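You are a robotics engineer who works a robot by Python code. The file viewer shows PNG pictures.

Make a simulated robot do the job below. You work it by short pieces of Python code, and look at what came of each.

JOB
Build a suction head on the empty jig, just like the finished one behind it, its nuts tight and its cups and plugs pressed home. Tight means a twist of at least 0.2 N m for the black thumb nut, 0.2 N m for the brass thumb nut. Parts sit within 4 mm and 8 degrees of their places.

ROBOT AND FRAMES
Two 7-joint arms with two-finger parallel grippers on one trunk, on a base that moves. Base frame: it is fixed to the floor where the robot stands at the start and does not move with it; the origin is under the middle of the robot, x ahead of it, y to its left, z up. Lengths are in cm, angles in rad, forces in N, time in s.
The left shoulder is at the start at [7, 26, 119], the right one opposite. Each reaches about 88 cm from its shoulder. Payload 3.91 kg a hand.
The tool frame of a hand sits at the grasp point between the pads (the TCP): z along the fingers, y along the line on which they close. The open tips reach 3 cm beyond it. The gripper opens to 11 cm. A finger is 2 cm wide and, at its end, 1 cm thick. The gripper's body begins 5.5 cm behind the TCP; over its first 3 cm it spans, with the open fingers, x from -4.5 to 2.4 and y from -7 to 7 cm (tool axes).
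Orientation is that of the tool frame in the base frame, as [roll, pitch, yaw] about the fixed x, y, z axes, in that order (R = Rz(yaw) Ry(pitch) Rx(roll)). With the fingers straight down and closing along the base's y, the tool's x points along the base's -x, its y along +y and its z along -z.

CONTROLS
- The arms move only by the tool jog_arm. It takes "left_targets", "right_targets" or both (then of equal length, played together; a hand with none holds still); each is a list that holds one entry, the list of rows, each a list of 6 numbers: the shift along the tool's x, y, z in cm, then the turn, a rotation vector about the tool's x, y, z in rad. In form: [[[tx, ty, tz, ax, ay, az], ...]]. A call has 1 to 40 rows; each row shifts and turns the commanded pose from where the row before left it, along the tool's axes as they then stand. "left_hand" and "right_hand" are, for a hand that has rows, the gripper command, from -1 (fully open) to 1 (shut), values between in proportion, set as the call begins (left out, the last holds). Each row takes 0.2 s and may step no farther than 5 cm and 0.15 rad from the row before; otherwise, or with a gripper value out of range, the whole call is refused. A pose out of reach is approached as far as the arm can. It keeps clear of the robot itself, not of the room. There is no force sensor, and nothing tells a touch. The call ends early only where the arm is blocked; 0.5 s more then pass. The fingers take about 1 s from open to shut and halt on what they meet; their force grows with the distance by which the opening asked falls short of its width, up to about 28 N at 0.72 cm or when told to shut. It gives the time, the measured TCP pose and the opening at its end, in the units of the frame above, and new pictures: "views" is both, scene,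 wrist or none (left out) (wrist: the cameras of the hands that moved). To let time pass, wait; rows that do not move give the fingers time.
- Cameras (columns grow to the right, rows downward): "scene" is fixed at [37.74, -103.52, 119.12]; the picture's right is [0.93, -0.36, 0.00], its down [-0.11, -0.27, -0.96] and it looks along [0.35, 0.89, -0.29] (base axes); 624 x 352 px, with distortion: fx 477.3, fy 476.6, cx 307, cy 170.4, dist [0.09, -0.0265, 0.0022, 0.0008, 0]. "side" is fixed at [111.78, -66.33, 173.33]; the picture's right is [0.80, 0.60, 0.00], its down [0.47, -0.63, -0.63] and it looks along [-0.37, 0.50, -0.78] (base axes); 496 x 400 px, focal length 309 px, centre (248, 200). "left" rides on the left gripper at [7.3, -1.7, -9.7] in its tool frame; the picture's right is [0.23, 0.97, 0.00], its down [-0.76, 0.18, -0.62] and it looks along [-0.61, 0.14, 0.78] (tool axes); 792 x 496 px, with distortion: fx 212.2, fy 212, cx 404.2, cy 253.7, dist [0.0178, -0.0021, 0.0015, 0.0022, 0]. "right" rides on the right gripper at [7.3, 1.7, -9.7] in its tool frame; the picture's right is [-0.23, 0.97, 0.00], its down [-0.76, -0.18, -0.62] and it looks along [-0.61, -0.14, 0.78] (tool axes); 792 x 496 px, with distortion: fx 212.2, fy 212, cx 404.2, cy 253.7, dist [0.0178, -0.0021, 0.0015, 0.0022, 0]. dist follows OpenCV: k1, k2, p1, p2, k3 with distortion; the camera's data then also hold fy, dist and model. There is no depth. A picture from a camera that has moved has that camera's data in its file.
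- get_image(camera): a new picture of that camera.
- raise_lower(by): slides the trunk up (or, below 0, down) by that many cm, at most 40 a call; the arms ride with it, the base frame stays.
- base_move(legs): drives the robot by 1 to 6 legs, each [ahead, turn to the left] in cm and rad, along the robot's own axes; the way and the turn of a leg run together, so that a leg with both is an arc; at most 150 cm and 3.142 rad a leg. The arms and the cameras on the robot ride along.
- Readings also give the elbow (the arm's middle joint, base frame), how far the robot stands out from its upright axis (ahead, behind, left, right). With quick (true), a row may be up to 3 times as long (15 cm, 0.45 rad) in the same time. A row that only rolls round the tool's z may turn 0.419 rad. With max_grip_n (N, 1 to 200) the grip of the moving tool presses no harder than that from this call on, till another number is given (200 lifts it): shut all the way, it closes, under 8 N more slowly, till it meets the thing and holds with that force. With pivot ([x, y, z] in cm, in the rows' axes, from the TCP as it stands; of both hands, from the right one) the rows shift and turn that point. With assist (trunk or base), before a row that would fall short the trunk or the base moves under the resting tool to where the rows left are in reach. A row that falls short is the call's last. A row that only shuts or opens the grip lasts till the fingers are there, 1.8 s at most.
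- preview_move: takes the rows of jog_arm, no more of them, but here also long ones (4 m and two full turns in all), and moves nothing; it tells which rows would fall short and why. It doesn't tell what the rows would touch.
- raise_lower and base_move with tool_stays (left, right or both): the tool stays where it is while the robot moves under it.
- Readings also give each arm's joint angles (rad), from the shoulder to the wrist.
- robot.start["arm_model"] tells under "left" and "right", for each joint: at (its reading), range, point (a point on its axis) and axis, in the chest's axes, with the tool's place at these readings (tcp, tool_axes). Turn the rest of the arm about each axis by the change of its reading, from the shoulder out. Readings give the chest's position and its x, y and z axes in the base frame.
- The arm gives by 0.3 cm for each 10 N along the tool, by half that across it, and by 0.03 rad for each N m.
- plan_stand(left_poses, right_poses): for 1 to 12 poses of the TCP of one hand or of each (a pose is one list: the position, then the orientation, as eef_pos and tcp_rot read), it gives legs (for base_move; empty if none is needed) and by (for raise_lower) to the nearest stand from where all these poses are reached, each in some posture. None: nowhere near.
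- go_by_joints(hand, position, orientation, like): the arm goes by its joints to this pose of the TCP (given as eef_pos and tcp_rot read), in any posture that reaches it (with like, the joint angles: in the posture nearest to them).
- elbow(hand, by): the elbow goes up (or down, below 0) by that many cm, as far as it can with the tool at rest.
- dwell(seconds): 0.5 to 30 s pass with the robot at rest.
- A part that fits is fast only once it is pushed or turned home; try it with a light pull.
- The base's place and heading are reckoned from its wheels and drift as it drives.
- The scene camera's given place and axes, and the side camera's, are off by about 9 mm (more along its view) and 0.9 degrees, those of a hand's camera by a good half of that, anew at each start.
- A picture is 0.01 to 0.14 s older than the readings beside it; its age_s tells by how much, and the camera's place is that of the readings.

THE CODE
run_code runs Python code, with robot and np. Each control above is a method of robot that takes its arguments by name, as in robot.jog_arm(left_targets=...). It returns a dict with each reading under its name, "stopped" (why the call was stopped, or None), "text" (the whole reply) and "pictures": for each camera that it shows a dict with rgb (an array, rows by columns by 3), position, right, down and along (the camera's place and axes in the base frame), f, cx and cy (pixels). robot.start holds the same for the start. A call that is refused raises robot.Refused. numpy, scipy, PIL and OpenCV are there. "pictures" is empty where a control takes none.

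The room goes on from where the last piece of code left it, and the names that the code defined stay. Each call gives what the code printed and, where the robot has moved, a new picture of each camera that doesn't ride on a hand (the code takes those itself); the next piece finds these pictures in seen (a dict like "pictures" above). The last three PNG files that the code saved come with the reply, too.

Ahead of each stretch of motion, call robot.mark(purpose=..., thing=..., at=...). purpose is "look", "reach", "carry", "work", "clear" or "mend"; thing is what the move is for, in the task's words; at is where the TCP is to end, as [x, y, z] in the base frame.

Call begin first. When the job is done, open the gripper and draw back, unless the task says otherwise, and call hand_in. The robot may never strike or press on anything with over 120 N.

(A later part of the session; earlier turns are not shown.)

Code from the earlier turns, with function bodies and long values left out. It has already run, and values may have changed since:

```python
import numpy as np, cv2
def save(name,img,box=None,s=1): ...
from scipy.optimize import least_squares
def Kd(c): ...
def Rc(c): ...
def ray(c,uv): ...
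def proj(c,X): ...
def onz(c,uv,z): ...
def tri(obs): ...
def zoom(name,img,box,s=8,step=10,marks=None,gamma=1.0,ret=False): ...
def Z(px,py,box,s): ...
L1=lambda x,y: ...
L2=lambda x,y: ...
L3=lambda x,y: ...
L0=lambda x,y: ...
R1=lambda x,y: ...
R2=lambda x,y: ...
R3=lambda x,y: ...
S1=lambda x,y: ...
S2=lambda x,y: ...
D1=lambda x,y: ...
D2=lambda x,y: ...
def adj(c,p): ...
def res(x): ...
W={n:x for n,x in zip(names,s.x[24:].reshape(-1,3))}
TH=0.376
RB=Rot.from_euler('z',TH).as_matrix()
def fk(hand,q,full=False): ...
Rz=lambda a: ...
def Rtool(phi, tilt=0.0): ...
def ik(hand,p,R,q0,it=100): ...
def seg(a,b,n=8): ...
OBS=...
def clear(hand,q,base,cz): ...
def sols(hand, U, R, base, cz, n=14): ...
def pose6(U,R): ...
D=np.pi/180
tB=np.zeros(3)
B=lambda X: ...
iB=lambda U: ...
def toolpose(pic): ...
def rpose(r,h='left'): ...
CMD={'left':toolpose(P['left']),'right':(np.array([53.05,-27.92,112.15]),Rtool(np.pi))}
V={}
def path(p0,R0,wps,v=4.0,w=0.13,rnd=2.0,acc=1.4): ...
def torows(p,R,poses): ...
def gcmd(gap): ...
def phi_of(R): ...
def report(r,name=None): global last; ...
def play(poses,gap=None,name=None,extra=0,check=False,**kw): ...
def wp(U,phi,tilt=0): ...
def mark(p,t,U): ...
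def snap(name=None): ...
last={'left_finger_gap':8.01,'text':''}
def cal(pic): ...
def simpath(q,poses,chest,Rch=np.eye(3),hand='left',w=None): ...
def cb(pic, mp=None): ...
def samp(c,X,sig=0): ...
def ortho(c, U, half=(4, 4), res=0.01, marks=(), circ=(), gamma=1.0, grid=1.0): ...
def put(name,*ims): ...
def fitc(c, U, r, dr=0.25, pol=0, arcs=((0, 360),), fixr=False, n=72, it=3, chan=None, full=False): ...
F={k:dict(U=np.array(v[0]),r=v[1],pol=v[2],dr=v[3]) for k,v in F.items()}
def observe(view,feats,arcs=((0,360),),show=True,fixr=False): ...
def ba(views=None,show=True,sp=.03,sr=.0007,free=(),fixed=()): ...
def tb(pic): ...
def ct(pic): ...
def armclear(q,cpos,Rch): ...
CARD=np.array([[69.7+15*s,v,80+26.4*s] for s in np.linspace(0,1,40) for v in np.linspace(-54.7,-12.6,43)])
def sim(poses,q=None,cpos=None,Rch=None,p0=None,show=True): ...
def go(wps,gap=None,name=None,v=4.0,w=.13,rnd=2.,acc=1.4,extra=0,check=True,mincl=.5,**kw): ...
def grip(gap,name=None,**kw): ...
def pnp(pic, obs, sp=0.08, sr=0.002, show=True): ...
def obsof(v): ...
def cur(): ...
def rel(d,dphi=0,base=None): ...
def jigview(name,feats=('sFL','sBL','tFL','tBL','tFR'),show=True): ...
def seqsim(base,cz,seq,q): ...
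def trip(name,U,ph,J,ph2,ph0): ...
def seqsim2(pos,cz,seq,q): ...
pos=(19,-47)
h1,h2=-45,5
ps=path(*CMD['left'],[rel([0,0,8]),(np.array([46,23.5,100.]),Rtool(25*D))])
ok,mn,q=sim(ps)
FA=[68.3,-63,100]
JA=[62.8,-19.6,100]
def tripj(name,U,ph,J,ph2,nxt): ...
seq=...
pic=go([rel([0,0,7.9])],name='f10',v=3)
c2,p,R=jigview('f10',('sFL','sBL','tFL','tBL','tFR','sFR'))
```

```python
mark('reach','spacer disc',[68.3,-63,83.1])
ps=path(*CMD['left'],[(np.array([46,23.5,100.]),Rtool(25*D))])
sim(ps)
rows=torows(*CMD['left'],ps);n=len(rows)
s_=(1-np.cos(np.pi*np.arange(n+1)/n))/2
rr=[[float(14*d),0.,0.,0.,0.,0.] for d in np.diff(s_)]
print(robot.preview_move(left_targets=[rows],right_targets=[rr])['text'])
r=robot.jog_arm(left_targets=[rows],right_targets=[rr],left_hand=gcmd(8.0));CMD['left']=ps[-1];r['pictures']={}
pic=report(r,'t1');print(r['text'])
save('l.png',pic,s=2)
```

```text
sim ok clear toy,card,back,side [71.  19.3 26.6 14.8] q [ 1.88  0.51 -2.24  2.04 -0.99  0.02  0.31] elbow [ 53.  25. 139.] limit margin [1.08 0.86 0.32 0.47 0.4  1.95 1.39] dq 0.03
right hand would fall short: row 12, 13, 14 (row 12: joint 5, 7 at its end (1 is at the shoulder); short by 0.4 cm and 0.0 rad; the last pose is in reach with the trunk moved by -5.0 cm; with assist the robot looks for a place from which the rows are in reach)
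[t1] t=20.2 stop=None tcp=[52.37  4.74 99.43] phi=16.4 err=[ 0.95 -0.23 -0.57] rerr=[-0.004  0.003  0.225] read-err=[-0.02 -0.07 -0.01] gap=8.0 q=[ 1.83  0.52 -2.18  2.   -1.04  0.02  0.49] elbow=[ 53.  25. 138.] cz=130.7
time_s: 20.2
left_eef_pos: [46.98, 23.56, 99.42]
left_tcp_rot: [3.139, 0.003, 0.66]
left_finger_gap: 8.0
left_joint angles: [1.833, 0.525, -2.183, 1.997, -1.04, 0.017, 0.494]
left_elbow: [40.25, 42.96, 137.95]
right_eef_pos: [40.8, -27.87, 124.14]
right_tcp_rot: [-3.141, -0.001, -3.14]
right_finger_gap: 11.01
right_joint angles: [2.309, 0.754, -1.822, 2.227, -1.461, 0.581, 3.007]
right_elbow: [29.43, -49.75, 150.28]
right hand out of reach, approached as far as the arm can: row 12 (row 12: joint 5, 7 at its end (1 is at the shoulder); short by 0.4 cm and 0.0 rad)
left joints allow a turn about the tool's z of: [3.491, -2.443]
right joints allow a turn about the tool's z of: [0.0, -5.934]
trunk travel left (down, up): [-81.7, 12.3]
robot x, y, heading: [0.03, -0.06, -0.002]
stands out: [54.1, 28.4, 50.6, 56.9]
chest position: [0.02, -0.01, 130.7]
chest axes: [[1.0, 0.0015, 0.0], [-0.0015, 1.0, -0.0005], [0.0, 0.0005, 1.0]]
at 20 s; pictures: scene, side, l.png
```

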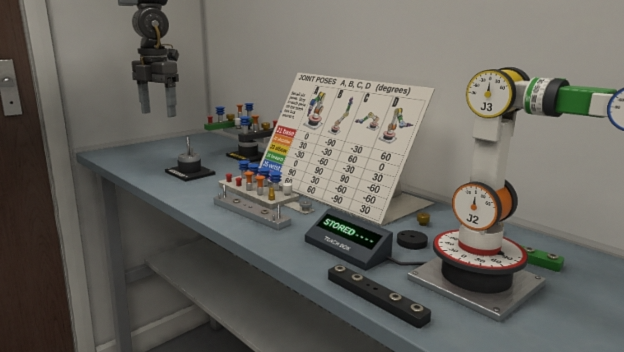

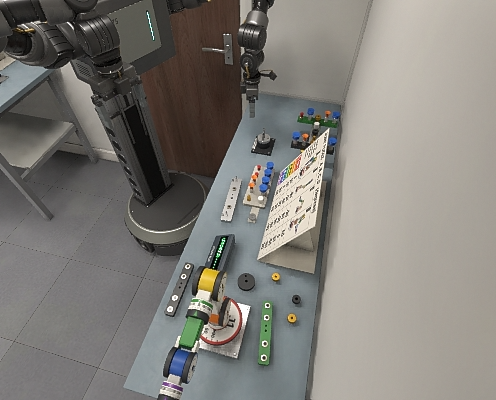

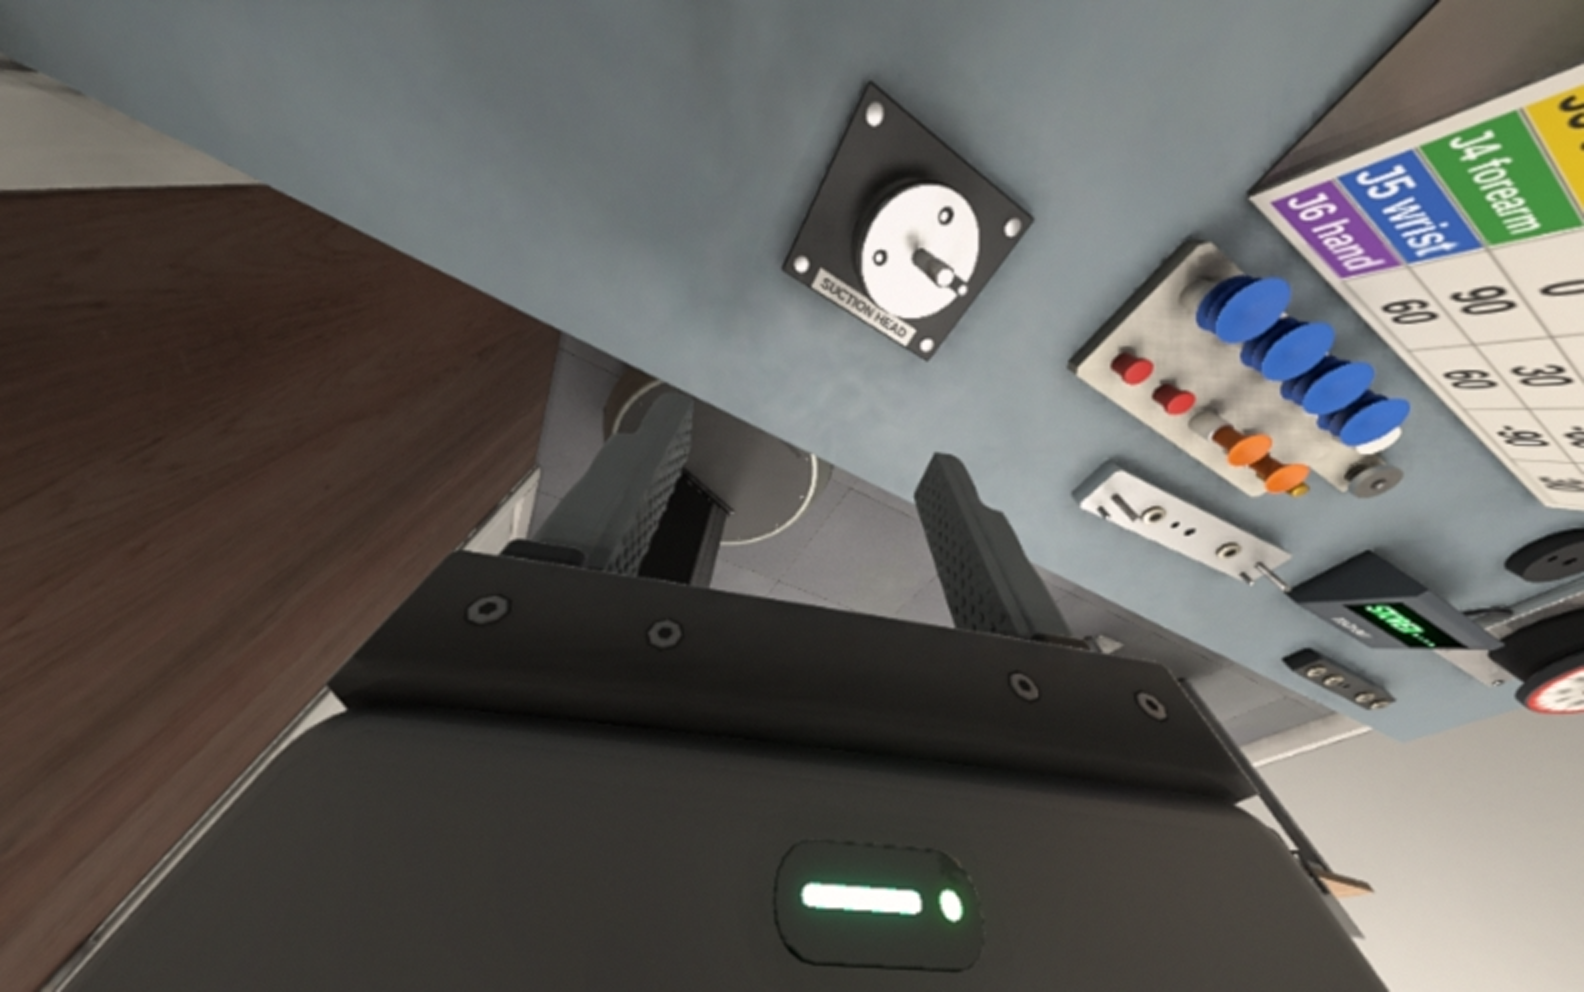

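```python
CMD['left']=ps[11];print(B(CMD['left'][0]),phi_of(CMD['left'][1]))
observe('t1',['sFL','sFR','sBL','sBR']);observe('f10',['sBR'])
F['fl2']=dict(U=np.array([58.72,2.12,85.0]),r=2.8,pol=-1,dr=.25)
F['stud']=dict(U=np.array([58.72,2.12,90.3]),r=.28,pol=-1,dr=.15)
for k in ['f9','f10','t1']: observe(k,['fl2'])
ba(sp=.06,sr=.0012)
c2,p,R=pnp(V['t1'],obsof('t1'))
put('l.png',ortho(c2,[58.7,2.1,90.3],(2,2),.008,marks=[[*F['fl2']['U'][:2],90.3]]),ortho(c2,[58.7,.2,87.8],(2,2),.008,marks=[[F['fl2']['U'][0],F['fl2']['U'][1]-1.8,87.8]]))
put('r.png',ortho(pnp(V['f10'],obsof('f10'))[0],[58.7,2.1,90.3],(2,2),.008,marks=[[*F['fl2']['U'][:2],90.3]]),ortho(pnp(V['f10'],obsof('f10'))[0],[58.7,.2,87.8],(2,2),.008,marks=[[F['fl2']['U'][0],F['fl2']['U'][1]-1.8,87.8]]))
```

```text
[52.454  4.56  99.29 ] 16.51316203259578
t1 sFL [54.848  6.829 81.   ] 0.395 0.005 d [-0.19  0.07]
t1 sFR [54.89  -2.359 81.048] 0.393 0.008 d [-0.19  0.07]
t1 sBL [62.082  6.857 80.987] 0.401 0.005 d [-0.2   0.08]
t1 sBR [62.113 -2.406 80.875] 0.406 0.006 d [-0.2   0.04]
f10 sBR [62.178 -2.603 80.875] 0.427 0.007 d [-0.14 -0.16]
f9 fl2 [58.634  2.106 85.   ] 2.798 0.009 d [-0.09 -0.01]
f10 fl2 [58.614  2.029 85.   ] 2.805 0.008 d [-0.11 -0.09]
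t1 fl2 [58.533  2.203 85.   ] 2.798 0.008 d [-0.19  0.08]
mount [-0.048 -0.074  0.105  0.006  0.001 -0.009] sd [0.045 0.134 0.155 0.002 0.003 0.003]
boss [58.61  2.25 83.88] [0.05 0.06 0.2 ] {'f1': [-0.0, 0.0], 'f3': [0.0, 0.1], 's0': [-0.1, -0.2]}
fl [60.315 21.441 81.083] [0.07 0.06 0.21] {'f1': [0.0, 0.0], 'f3': [-0.0, 0.1], 's0': [-0.0, -0.0], 'f4': [-0.0, -0.0]}
fl2 [58.658  2.189 85.028] [0.05 0.06 0.21] {'f9': [0.1, 0.0], 'f10': [-0.1, -0.0], 't1': [0.0, 0.0]}
flh1 [58.583 20.653 81.08 ] [0.06 0.05 0.22] {'f1': [0.1, 0.0], 'f3': [-0.0, -0.1], 's0': [-0.1, -0.1], 'f4': [0.0, 0.0]}
flh2 [60.509 23.338 81.038] [0.08 0.07 0.23] {'f1': [-0.0, -0.0], 'f3': [-0.0, 0.0], 'f4': [0.0, 0.0]}
pinB [60.514  2.227 84.868] [0.05 0.06 0.2 ] {'f1': [-0.0, -0.0], 'f3': [0.0, -0.0], 's0': [0.1, 0.1]}
pinL [57.658  3.865 84.861] [0.04 0.05 0.2 ] {'f1': [-0.0, -0.0], 'f3': [0.0, 0.0], 's0': [0.0, 0.0]}
sBL [62.196  6.838 81.06 ] [0.05 0.05 0.2 ] {'f1': [-0.1, -0.0], 'f3': [0.1, 0.1], 's0': [0.1, 0.1], 'f6': [0.0, 0.0], 'f7': [-0.0, 0.0], 'f8': [-0.0, -0.0], 'f9': [-0.0, -0.0], 'f10': [0.0, -0.1], 't1': [0.0, -0.0]}
sBR [62.23  -2.379 81.003] [0.07 0.08 0.23] {'s0': [-0.1, -0.0], 't1': [-0.0, 0.0], 'f10': [0.1, 0.0]}
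sFL [54.983  6.803 81.061] [0.04 0.04 0.2 ] {'f1': [0.0, 0.1], 'f3': [-0.0, 0.0], 's0': [-0.0, -0.0], 'f6': [0.0, 0.0], 'f7': [0.0, -0.0], 'f8': [0.0, -0.0], 'f9': [-0.0, 0.0], 'f10': [-0.1, -0.0], 't1': [0.0, -0.0]}
sFR [55.033 -2.377 81.073] [0.06 0.05 0.2 ] {'f1': [0.1, -0.0], 'f3': [-0.1, -0.1], 's0': [0.0, -0.0], 'f10': [0.3, 0.0], 't1': [-0.0, -0.0]}
tBL [83.663  9.914 81.051] [0.16 0.12 0.21] {'f6': [-0.0, 0.0], 'f7': [0.1, -0.0], 'f8': [-0.0, -0.0], 'f9': [-0.0, -0.0], 'f10': [-0.0, 0.1]}
tFL [76.446  9.886 81.075] [0.09 0.1  0.2 ] {'f6': [0.0, -0.0], 's0': [0.1, 0.0], 'f7': [-0.0, 0.0], 'f8': [-0.1, 0.0], 'f9': [0.0, 0.0], 'f10': [-0.0, -0.0]}
tFR [76.483  0.683 81.064] [0.09 0.1  0.2 ] {'f6': [-0.1, -0.0], 's0': [0.0, 0.1], 'f3': [0.0, -0.0], 'f1': [-0.1, -0.0], 'f7': [-0.1, -0.0], 'f8': [0.1, 0.1], 'f9': [0.0, -0.0], 'f10': [0.1, -0.0]}
f1 [-0.05  -0.002 -0.036 -0.001 -0.001  0.001]
f10 [ 0.06  -0.03  -0.015  0.     0.001  0.   ]
f3 [-0.011  0.002 -0.     0.001 -0.    -0.   ]
f4 [ 0.075  0.087  0.009 -0.     0.     0.   ]
f6 [-0.032 -0.017  0.055  0.    -0.001 -0.   ]
f7 [-0.066  0.002 -0.023  0.     0.     0.   ]
f8 [-0.046 -0.043  0.037 -0.    -0.001 -0.   ]
f9 [ 0.029  0.026 -0.008 -0.     0.    -0.   ]
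s0 [ 0.012  0.005 -0.008 -0.     0.    -0.   ]
t1 [ 0.045 -0.011 -0.     0.     0.     0.   ]
pnp [ 0.046 -0.011  0.006  0.     0.     0.   ] res [[-0.0, -0.0], [0.0, -0.0], [0.0, -0.0], [-0.0, 0.0], [0.0, 0.0]] tool [52.396  4.701 99.418] phi 16.34 z axis [-0.002 -0.005 -1.   ]
pnp [ 0.055 -0.035 -0.012  0.     0.001  0.   ] res [[-0.2, -0.0], [0.0, -0.1], [0.0, -0.0], [-0.1, 0.1], [0.1, -0.0], [0.2, 0.0], [0.1, 0.0], [-0.1, -0.0]] tool [58.592  2.066 95.145] phi 95.46 z axis [-0.001 -0.007 -1.   ]
pnp [ 0.055 -0.035 -0.012  0.     0.001  0.   ] res [[-0.2, -0.0], [0.0, -0.1], [0.0, -0.0], [-0.1, 0.1], [0.1, -0.0], [0.2, 0.0], [0.1, 0.0], [-0.1, -0.0]] tool [58.592  2.066 95.145] phi 95.46 z axis [-0.001 -0.007 -1.   ]
at 20 s; pictures: l.png, r.png
```

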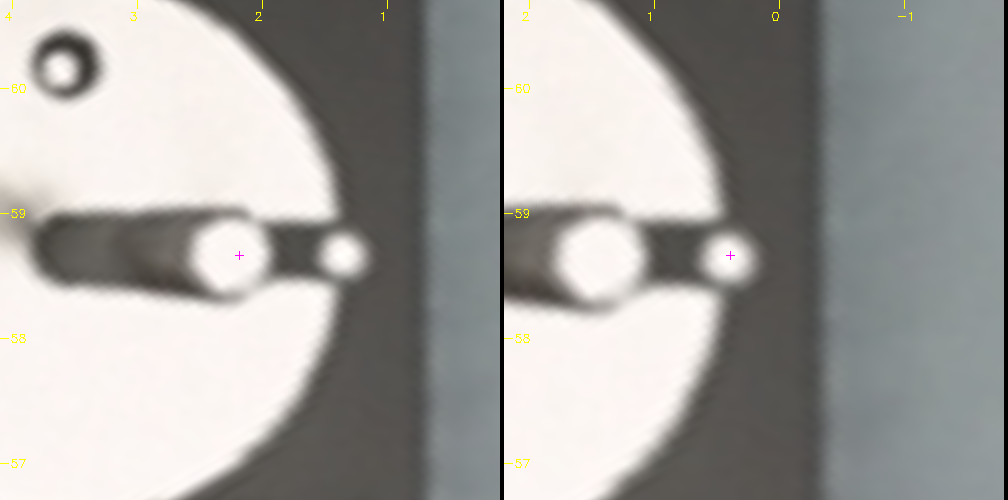

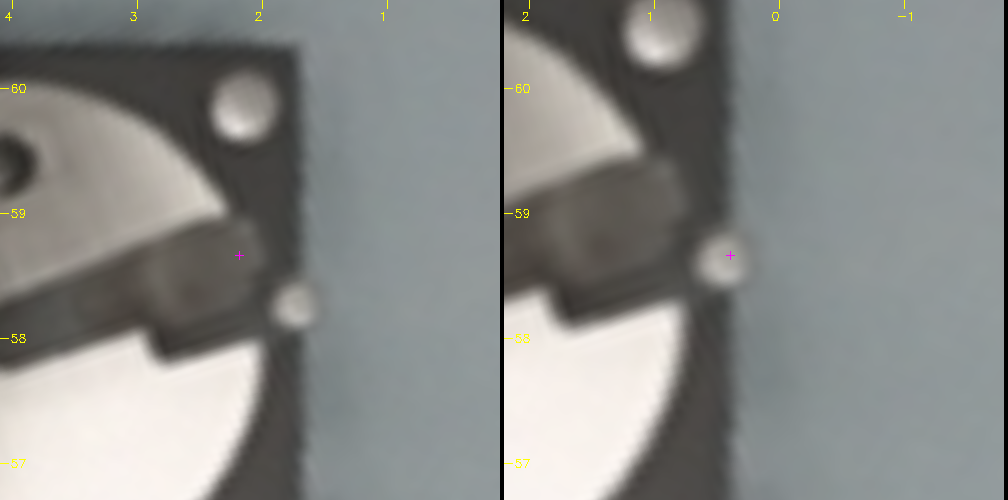

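```python
F['stud']['U']=np.array([*F['fl2']['U'][:2],90.05])
def robpose():
    c=B(last['chest position']);ax=np.array(last['chest axes'])[0];a=ax@RB
    return c[0],c[1],np.arctan2(a[1],a[0])
def simdrive(legs):
    u,v,h=robpose();q=np.array(last['left_joint angles']);cz=last['chest position'][2];mn=np.full(4,99.);mr=np.full(3,99.)
    rq=np.array(last['right_joint angles']);t,_,pts,_=fk('right',rq,True);RP=np.r_[seg(pts[1],pts[3]),seg(pts[3],pts[5]),seg(pts[5],t+[0,0,-3])]
    for d,a in legs:
        for k in range(30):
            h+=a/60;u+=d/30*np.cos(h);v+=d/30*np.sin(h);h+=a/60
            mn=np.minimum(mn,armclear(q,iB([u,v,cz]),RB@Rz(h))[0])
            X=RP@Rz(h).T+[u,v,cz];mr=np.minimum(mr,[min((np.linalg.norm(X-p,axis=1)-r-7).min() for p,r in OBS),np.linalg.norm(X[:,None]-CARD[None],axis=2).min()-7,(91.5-7-X[:,0]).min()])
    print('end',round(u,1),round(v,1),round(h/D,1),'left clear',mn.round(1),'right clear',mr.round(1));return min(mn.min(),mr.min())
def drive(legs,name):
    assert simdrive(legs)>1.5
    c0=np.array(last['chest position']);R0=np.array(last['chest axes']).T
    r=robot.base_move(legs=legs);r['pictures']={}
    c1=np.array(r['chest position']);R1=np.array(r['chest axes']).T
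    a=np.arctan2((R1@R0.T)[1,0],(R1@R0.T)[0,0]);p,R=CMD['left'];c0[2]=c1[2]=0
    CMD['left']=(Rz(a)@(p-c0)+c1,Rz(a)@R)
    pic=report(r,name);print(r['robot x, y, heading'],np.round(robpose(),3))
    return pic
mark('reach','spacer disc',[68.3,-63,83.1])
pic=drive([[0,-1.225],[53.0,0.817]],'d1');print(last['text'])
save('l.png',pic,s=2)
```

```text
end 19.1 -47.9 -44.8 left clear [ 2.3  9.   7.6 16.6] right clear [26.4 51.4 56.3]
[d1] t=26.7 stop=None tcp=[ 69.55 -64.17  99.33] phi=-6.3 err=[-0.06  0.09  0.04] rerr=[-0.004  0.005 -0.004] read-err=[-0.15  0.18  0.08] gap=8.0 q=[ 1.83  0.52 -2.18  2.   -1.04  0.02  0.5 ] elbow=[ 78. -46. 138.] cz=130.75
[35.84, -37.77, -0.391] [ 19.423 -48.35   -0.768]
time_s: 26.7
left_eef_pos: [88.04, -34.03, 99.41]
left_tcp_rot: [3.139, 0.003, 0.266]
left_finger_gap: 8.0
left_joint angles: [1.831, 0.525, -2.18, 1.998, -1.044, 0.017, 0.497]
left_elbow: [89.29, -14.03, 137.8]
right_eef_pos: [62.56, -79.19, 124.15]
right_tcp_rot: [3.14, -0.001, 2.75]
right_finger_gap: 11.01
right_joint angles: [2.307, 0.756, -1.82, 2.227, -1.461, 0.581, 3.007]
right_elbow: [43.8, -95.13, 150.02]
trunk travel left (down, up): [-81.7, 12.3]
robot x, y, heading: [35.84, -37.77, -0.391]
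stands out: [54.1, 28.4, 50.6, 57.0]
chest position: [35.82, -37.84, 130.75]
chest axes: [[0.924, -0.3825, -0.001], [0.3825, 0.924, -0.0003], [0.001, -0.0001, 1.0]]
at 27 s; pictures: scene, side, l.png
```

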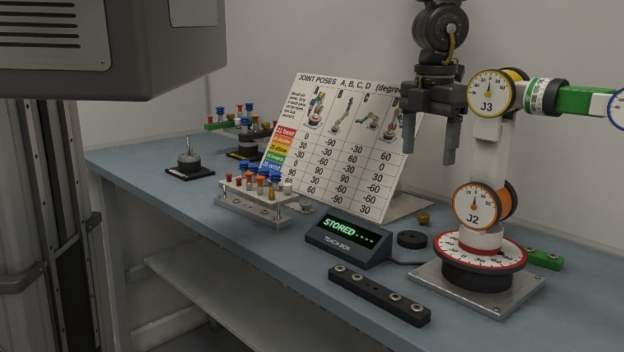

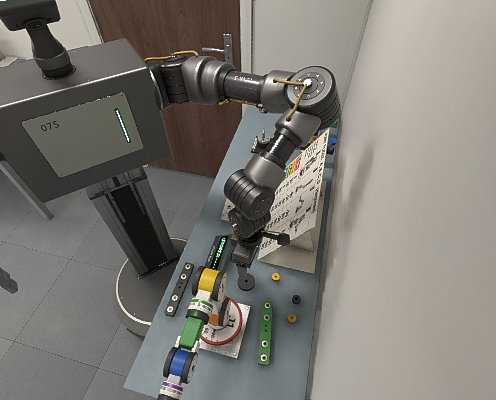

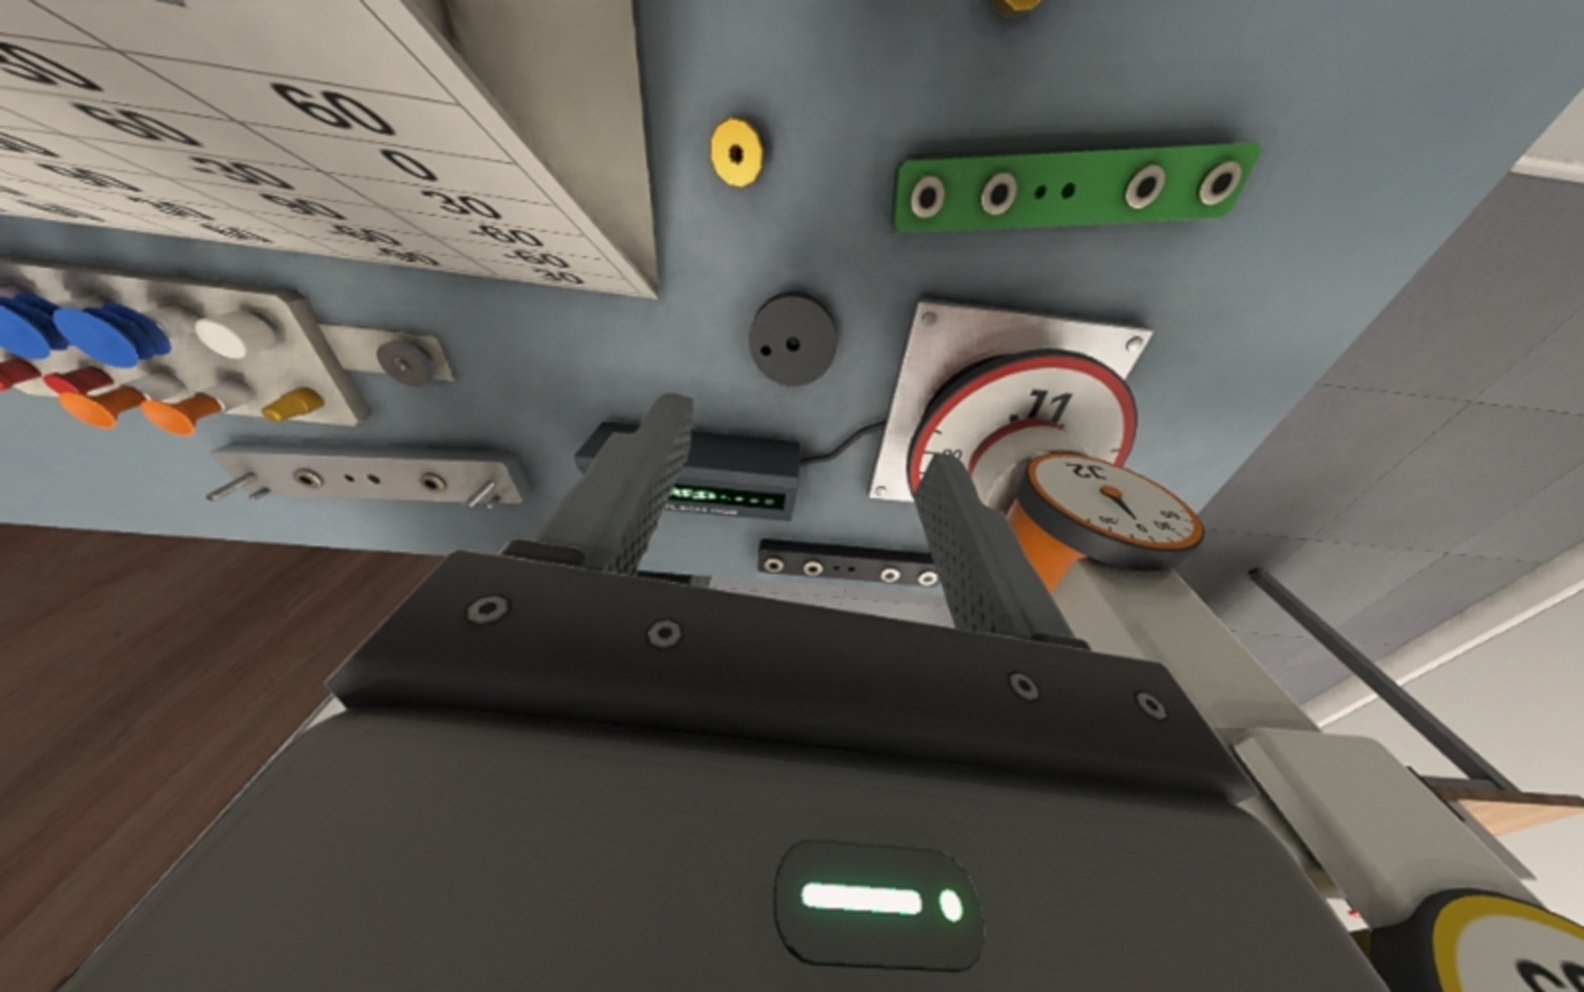

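```python
WB={n:W[n]@Rz(TH)+[-.26,0,.12] for n in W}
def register(name,obs,apply=True,rot=True):
    # obs: (bench point, pixel). Moves the bench frame in the odometry frame.
    global RB,tB
    pic=V[name];U=np.array([u for u,_ in obs]);uv=np.array([x for _,x in obs]);piv=np.r_[U[:,:2].mean(0),0]
    RB0,tB0=pic['RB'],pic['tB']
    def frame(x):
        R=RB0@Rz(x[2]);return R,tB0+RB0@(piv+[x[0],x[1],0])-R@piv
    def f(x):
        d=dict(pic);d['RB'],d['tB']=frame(x)
        return np.r_[((proj(adj(cb(d),x[3:]),U)-uv)/.25).ravel(),x[:2]/3,x[2]/(.03 if rot else .002),x[3:6]/.06,x[6:]/.0012]
    so=least_squares(f,np.zeros(9),loss='soft_l1')
    print('register',so.x.round(4),'res',(so.fun[:2*len(U)]*.25).round(1).reshape(-1,2).tolist())
    if apply:
        RB,tB=frame(so.x);pic['RB'],pic['tB']=RB.copy(),tB.copy()
register('d1',[(WB[n],L0(*p)) for n,p in dict(gb1=(928,197),gb2=(999,193),gb3=(1146,187),gb4=(1221,183),bn1=(736,153),sp_c=(793,344),tb3=(1134,343),tb1=(881,491),bb1=(773,565),bb2=(813,568),bb3=(890,575),bm_sL=(307,478),bm_sR=(433,482),greynut=(399,362),white=(221,338)).items()])
c=cb(V['d1'])
for n,p,z_,r_,pol in [('sp',(793,338),81.05,2.7,1),('spc',(793,344),81.05,.45,1),('spp',(766,350),81.05,.35,1),('bn1',(736,153),81.9,1.2,-1),('gbc',(1068,190),81.25,.35,1),('gbp',(1041,192),81.25,.3,1)]:
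    print(n,fitc(c,onz(c,L0(*p),z_),r_,.25,pol))
put('l.png',ortho(c,[72,-62,81.05],(9,10),.02,gamma=.8))
print(B(CMD['left'][0]),phi_of(CMD['left'][1]),robpose())
```

```text
register [ 0.422  0.029  0.006 -0.     0.    -0.     0.002 -0.005 -0.001] res [[-0.1, -0.9], [0.9, 0.3], [0.6, -0.0], [-0.1, 0.3], [0.1, -0.2], [-0.6, -1.8], [0.0, 0.6], [-0.7, -1.0], [0.2, -0.3], [-0.1, -0.3], [-0.2, -0.6], [-0.3, 0.2], [-0.7, 0.7], [1.2, 1.6], [0.1, 0.1]]
sp (array([ 67.918, -63.282,  81.05 ]), np.float64(2.898), 0.028)
spc (array([ 67.808, -63.266,  81.05 ]), np.float64(0.44), 0.006)
spp (array([ 67.166, -61.57 ,  81.05 ]), np.float64(0.321), 0.005)
bn1 (array([ 76.671, -59.644,  81.9  ]), np.float64(1.222), 0.01)
gbc (array([ 77.216, -76.616,  81.25 ]), np.float64(0.321), 0.006)
gbp (array([ 76.998, -75.218,  81.25 ]), np.float64(0.271), 0.005)
[ 69.161 -64.315  99.29 ] -6.430127003544907 (np.float64(19.085728844061638), np.float64(-48.08799641584958), np.float64(-0.7749359360423697))
at 27 s; pictures: l.png
```

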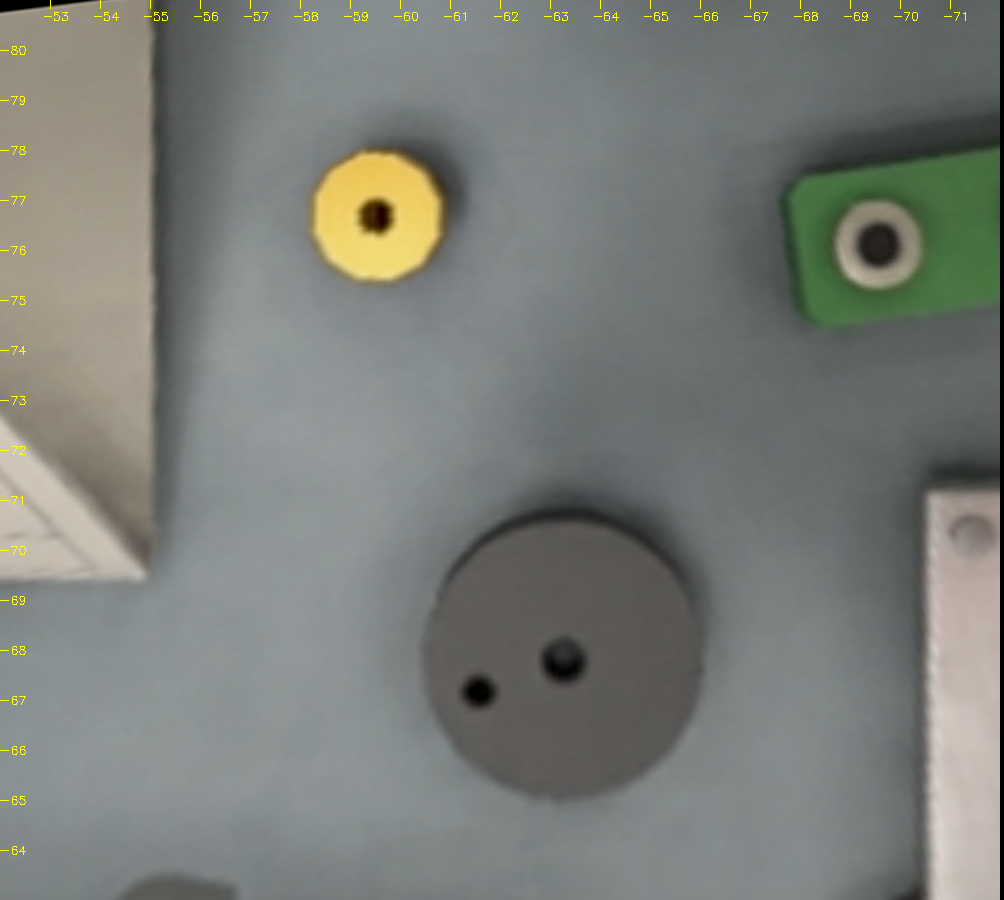

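```python
pic=go([wp([67.85,-63.27,90],-6.4),wp([67.85,-63.27,83.15],-6.4)],name='sp1',v=3.5,acc=1.2,rnd=3)
k=ct(pic)
print(fitc(k,[0,0,2.1],2.8,.3,0,arcs=((100,260),)),fitc(k,[0,0,2.1],.44,.25,1))
save('l.png',pic,(250,120,570,340),s=4)
```

```text
sim ok clear toy,card,back,side [ 3.6  4.2  7.5 73.9] q [ 1.48  0.45 -2.27  1.75 -0.85 -0.21  0.35] elbow [ 77. -48. 125.] limit margin [1.15 0.85 0.29 0.53 0.43 1.8  2.51] dq 0.06
[sp1] t=28.7 stop=None tcp=[ 67.65 -63.18  83.32] phi=-6.7 err=[-0.2   0.09  0.17] rerr=[-0.002  0.005 -0.005] read-err=[-0.07  0.03 -0.1 ] gap=8.0 q=[ 1.43  0.48 -2.19  1.74 -0.91 -0.23  0.31] elbow=[ 77. -48. 124.] cz=131.13
(array([ 0.121, -0.012,  2.1  ]), np.float64(2.832), 0.004) (array([0.074, 0.007, 2.1  ]), np.float64(0.457), 0.003)
at 29 s; pictures: scene, side, l.png
```

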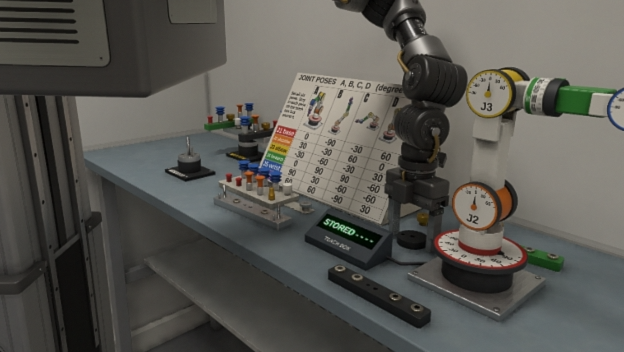

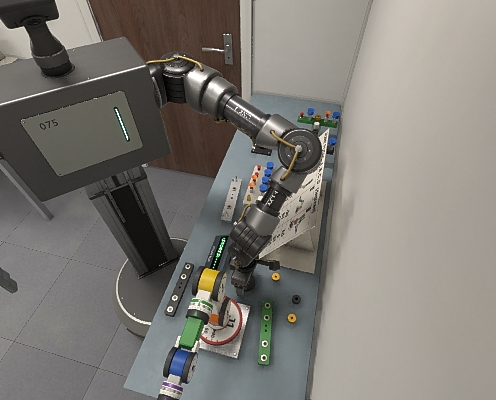

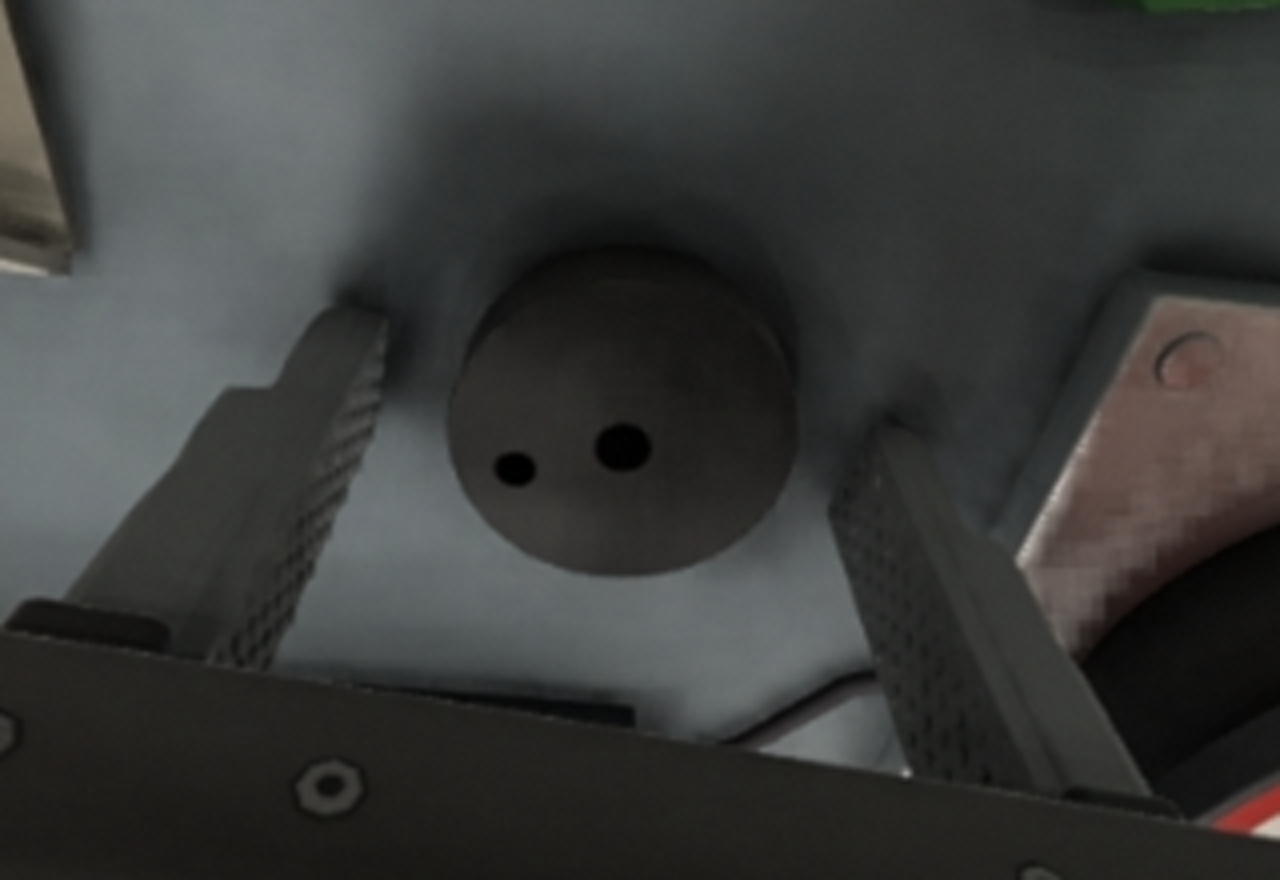

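```python
pic=grip(0,'sp2')
assert 5.3<last['left_finger_gap']<5.8
mark('carry','spacer disc onto the flange',[58.66,2.19,88.2])
pic=go([rel([0,0,6]),wp([67.5,-59,100],40)],name='sp3',rnd=3)
k=ct(pic);print(fitc(k,[0,0,2.1],2.8,.3,0,arcs=((110,250),)),fitc(k,[0,0,2.1],.44,.25,1))
pic=drive([[0,5*D-robpose()[2]]],'sp4')
save('l.png',pic,s=2)
```

```text
[sp2] t=29.9 stop=None tcp=[ 67.63 -63.14  83.3 ] phi=-6.7 err=[-0.22  0.13  0.15] rerr=[-0.003  0.005 -0.005] read-err=[-0.07  0.03 -0.1 ] gap=5.47 q=[ 1.43  0.48 -2.19  1.74 -0.91 -0.23  0.31] elbow=[ 77. -47. 124.] cz=131.13
sim ok clear toy,card,back,side [ 4.3  4.5  6.2 73.8] q [ 1.76  0.66 -2.06  2.18 -1.18 -0.08  1.36] elbow [ 79. -41. 136.] limit margin [1.21 0.88 0.38 0.34 0.28 1.78 1.64] dq 0.07
[sp3] t=32.4 stop=None tcp=[ 67.32 -58.73 100.1 ] phi=39.8 err=[-0.18  0.27  0.1 ] rerr=[-0.007  0.001 -0.003] read-err=[-0.09 -0.13 -0.02] gap=5.47 q=[ 1.75  0.67 -2.04  2.19 -1.2  -0.08  1.37] elbow=[ 79. -41. 135.] cz=131.12
(array([0.096, 0.049, 2.1  ]), np.float64(2.846), 0.005) (array([0.029, 0.071, 2.1  ]), np.float64(0.451), 0.006)
end 19.1 -48.0 5.0 left clear [11.2  8.1  6.3 36.9] right clear [ 0.6 25.3 22.5]
Traceback (most recent call last):
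  File "code37", line 7, in <module>
    pic=drive([[0,5*D-robpose()[2]]],'sp4')
  File "code34", line 16, in drive
    assert simdrive(legs)>1.5
           ^^^^^^^^^^^^^^^^^^
AssertionError
at 32 s; pictures: scene, side
```

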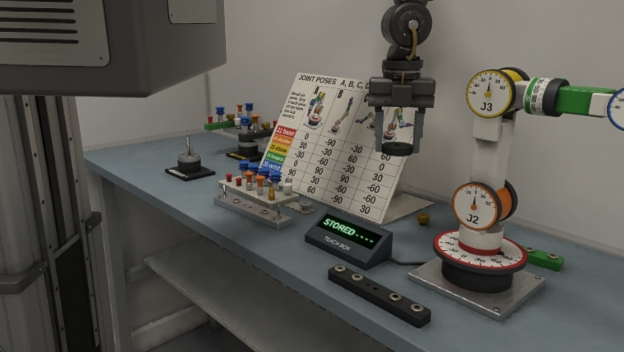

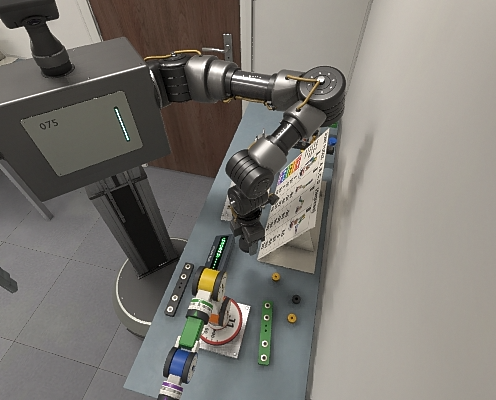

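```python
def simdrive(legs):
    u,v,h=robpose();q=np.array(last['left_joint angles']);cz=last['chest position'][2];mn=np.full(4,99.);mr=np.full(3,99.)
    rq=np.array(last['right_joint angles']);t,_,pts,_=fk('right',rq,True);RP=np.r_[seg(pts[1],pts[3]),seg(pts[3],pts[5]),seg(pts[5],t+[0,0,2])]
    for d,a in legs:
        for k in range(30):
            h+=a/60;u+=d/30*np.cos(h);v+=d/30*np.sin(h);h+=a/60
            mn=np.minimum(mn,armclear(q,iB([u,v,cz]),RB@Rz(h))[0])
            X=RP@Rz(h).T+[u,v,cz];mr=np.minimum(mr,[min((np.linalg.norm(X-p,axis=1)-r-7).min() for p,r in OBS),np.linalg.norm(X[:,None]-CARD[None],axis=2).min()-7,(91.5-7-X[:,0]).min()])
    print('end',round(u,1),round(v,1),round(h/D,1),'left clear',mn.round(1),'right clear',mr.round(1));return min(mn.min(),mr.min())
pic=drive([[0,float(5*D-robpose()[2])]],'sp4')
save('l.png',pic,s=2)
```

```text
end 19.1 -48.0 5.0 left clear [11.2  8.1  6.3 36.9] right clear [ 5.4 27.9 22.5]
[sp4] t=35.8 stop=None tcp=[ 58.09 -17.6   99.92] phi=90.2 err=[-0.29  0.12 -0.08] rerr=[-0.005 -0.003 -0.004] read-err=[-0.13 -0.08  0.23] gap=5.47 q=[ 1.75  0.68 -2.04  2.19 -1.2  -0.08  1.36] elbow=[ 52.   3. 135.] cz=131.07
[35.72, -38.02, 0.488] [ 19.065 -48.058   0.107]
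at 36 s; pictures: scene, side, l.png
```

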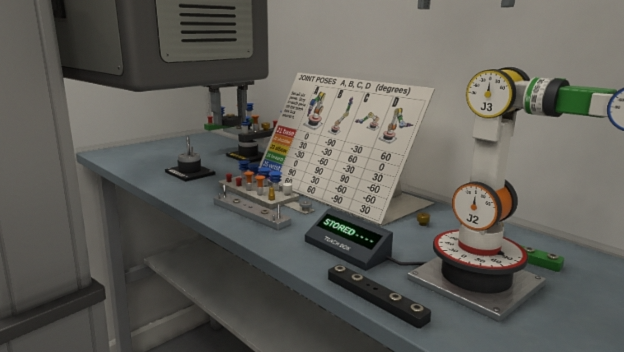

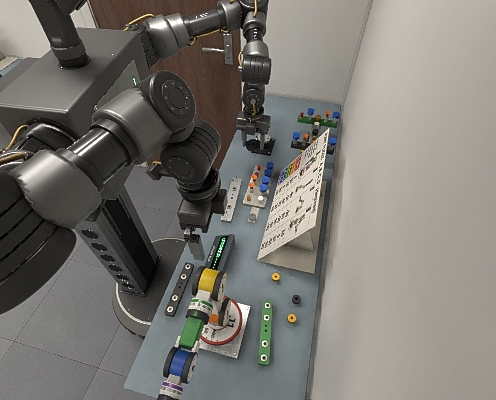

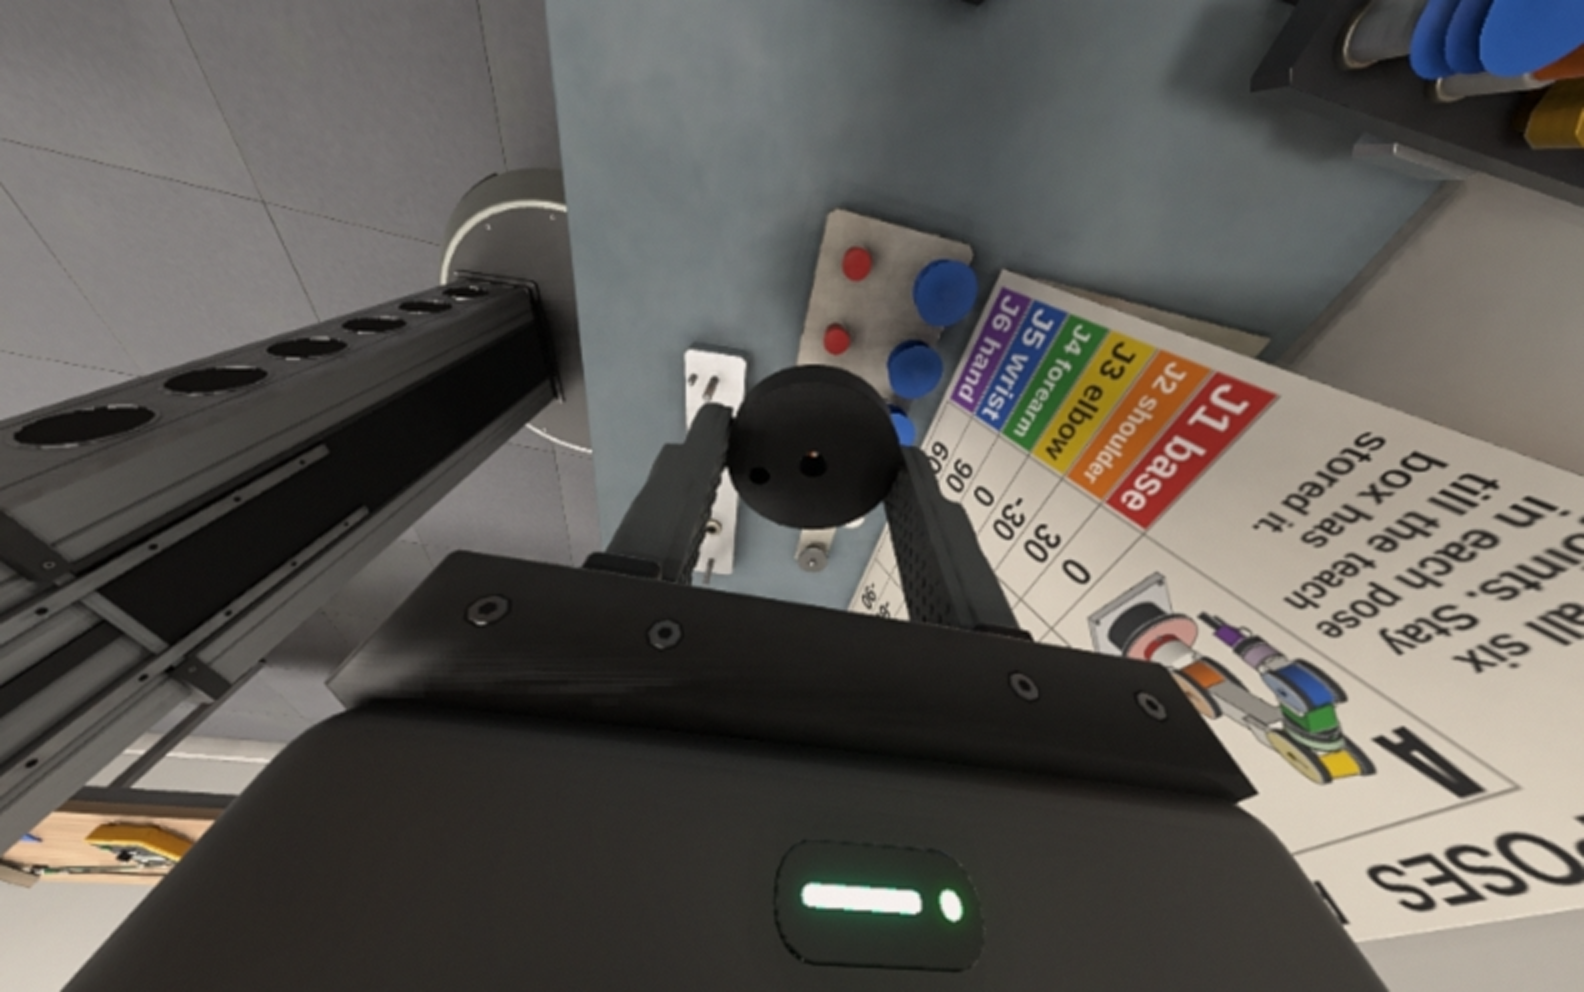

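```python
register('sp4',[(WB[n],L0(*p)) for n,p in dict(red1=(857,264),red2=(836,339),bl1=(946,293),bl2=(915,370),greynut=(813,558)).items()],rot=False)
k=ct(V['sp3']);zs=2.14
hc=fitc(k,[0,0,zs],.44,.25,1);hp=fitc(k,[-.8,-1.55,zs],.33,.25,1);print(hc,hp,np.linalg.norm(hp[0]-hc[0]))
def ang(a,b): d=np.array(b)-np.array(a); return np.degrees(np.arctan2(d[1],d[0]))
ph=(-90+ang(hc[0],hp[0]))%360;print(ph)
def tcp_for(U,pt,phi,tilt=0): return np.array(U,float)-Rtool(phi*D,tilt*D)@np.array(pt,float)
U=tcp_for([58.66,2.19,90.05+1.2+.8],hc[0],ph);print(U)
mark('carry','spacer disc onto the flange',[U[0],U[1],88.3])
pic=go([wp([U[0],U[1],97],ph),wp(U,ph)],name='sp5',rnd=2.5)
save('l.png',pic,s=2)
```

```text
register [-0.596  0.601  0.011 -0.     0.079 -0.567 -0.001 -0.001  0.001] res [[-0.0, -0.5], [0.1, 0.1], [0.3, 0.1], [-0.1, 0.1], [-0.5, 1.2]]
(array([0.004, 0.078, 2.14 ]), np.float64(0.452), 0.006) (array([-0.817, -1.564,  2.14 ]), np.float64(0.344), 0.003) 1.8352512024899836
153.41607931688986
[58.629  2.119 94.19 ]
sim ok clear toy,card,back,side [51.3 15.8 26.  26.9] q [ 1.67  1.09 -2.12  1.82 -1.11 -0.07  1.72] elbow [ 41.  12. 131.] limit margin [1.22 1.08 0.45 0.34 0.27 1.92 1.26] dq 0.06
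[sp5] t=38.6 stop=None tcp=[58.39  2.28 94.15] phi=152.8 err=[-0.24  0.16 -0.04] rerr=[-0.004 -0.006 -0.01 ] read-err=[-0.07  0.01 -0.12] gap=5.47 q=[ 1.66  1.11 -2.1   1.83 -1.12 -0.08  1.7 ] elbow=[ 40.  13. 131.] cz=131.02
at 39 s; pictures: scene, side, l.png
```

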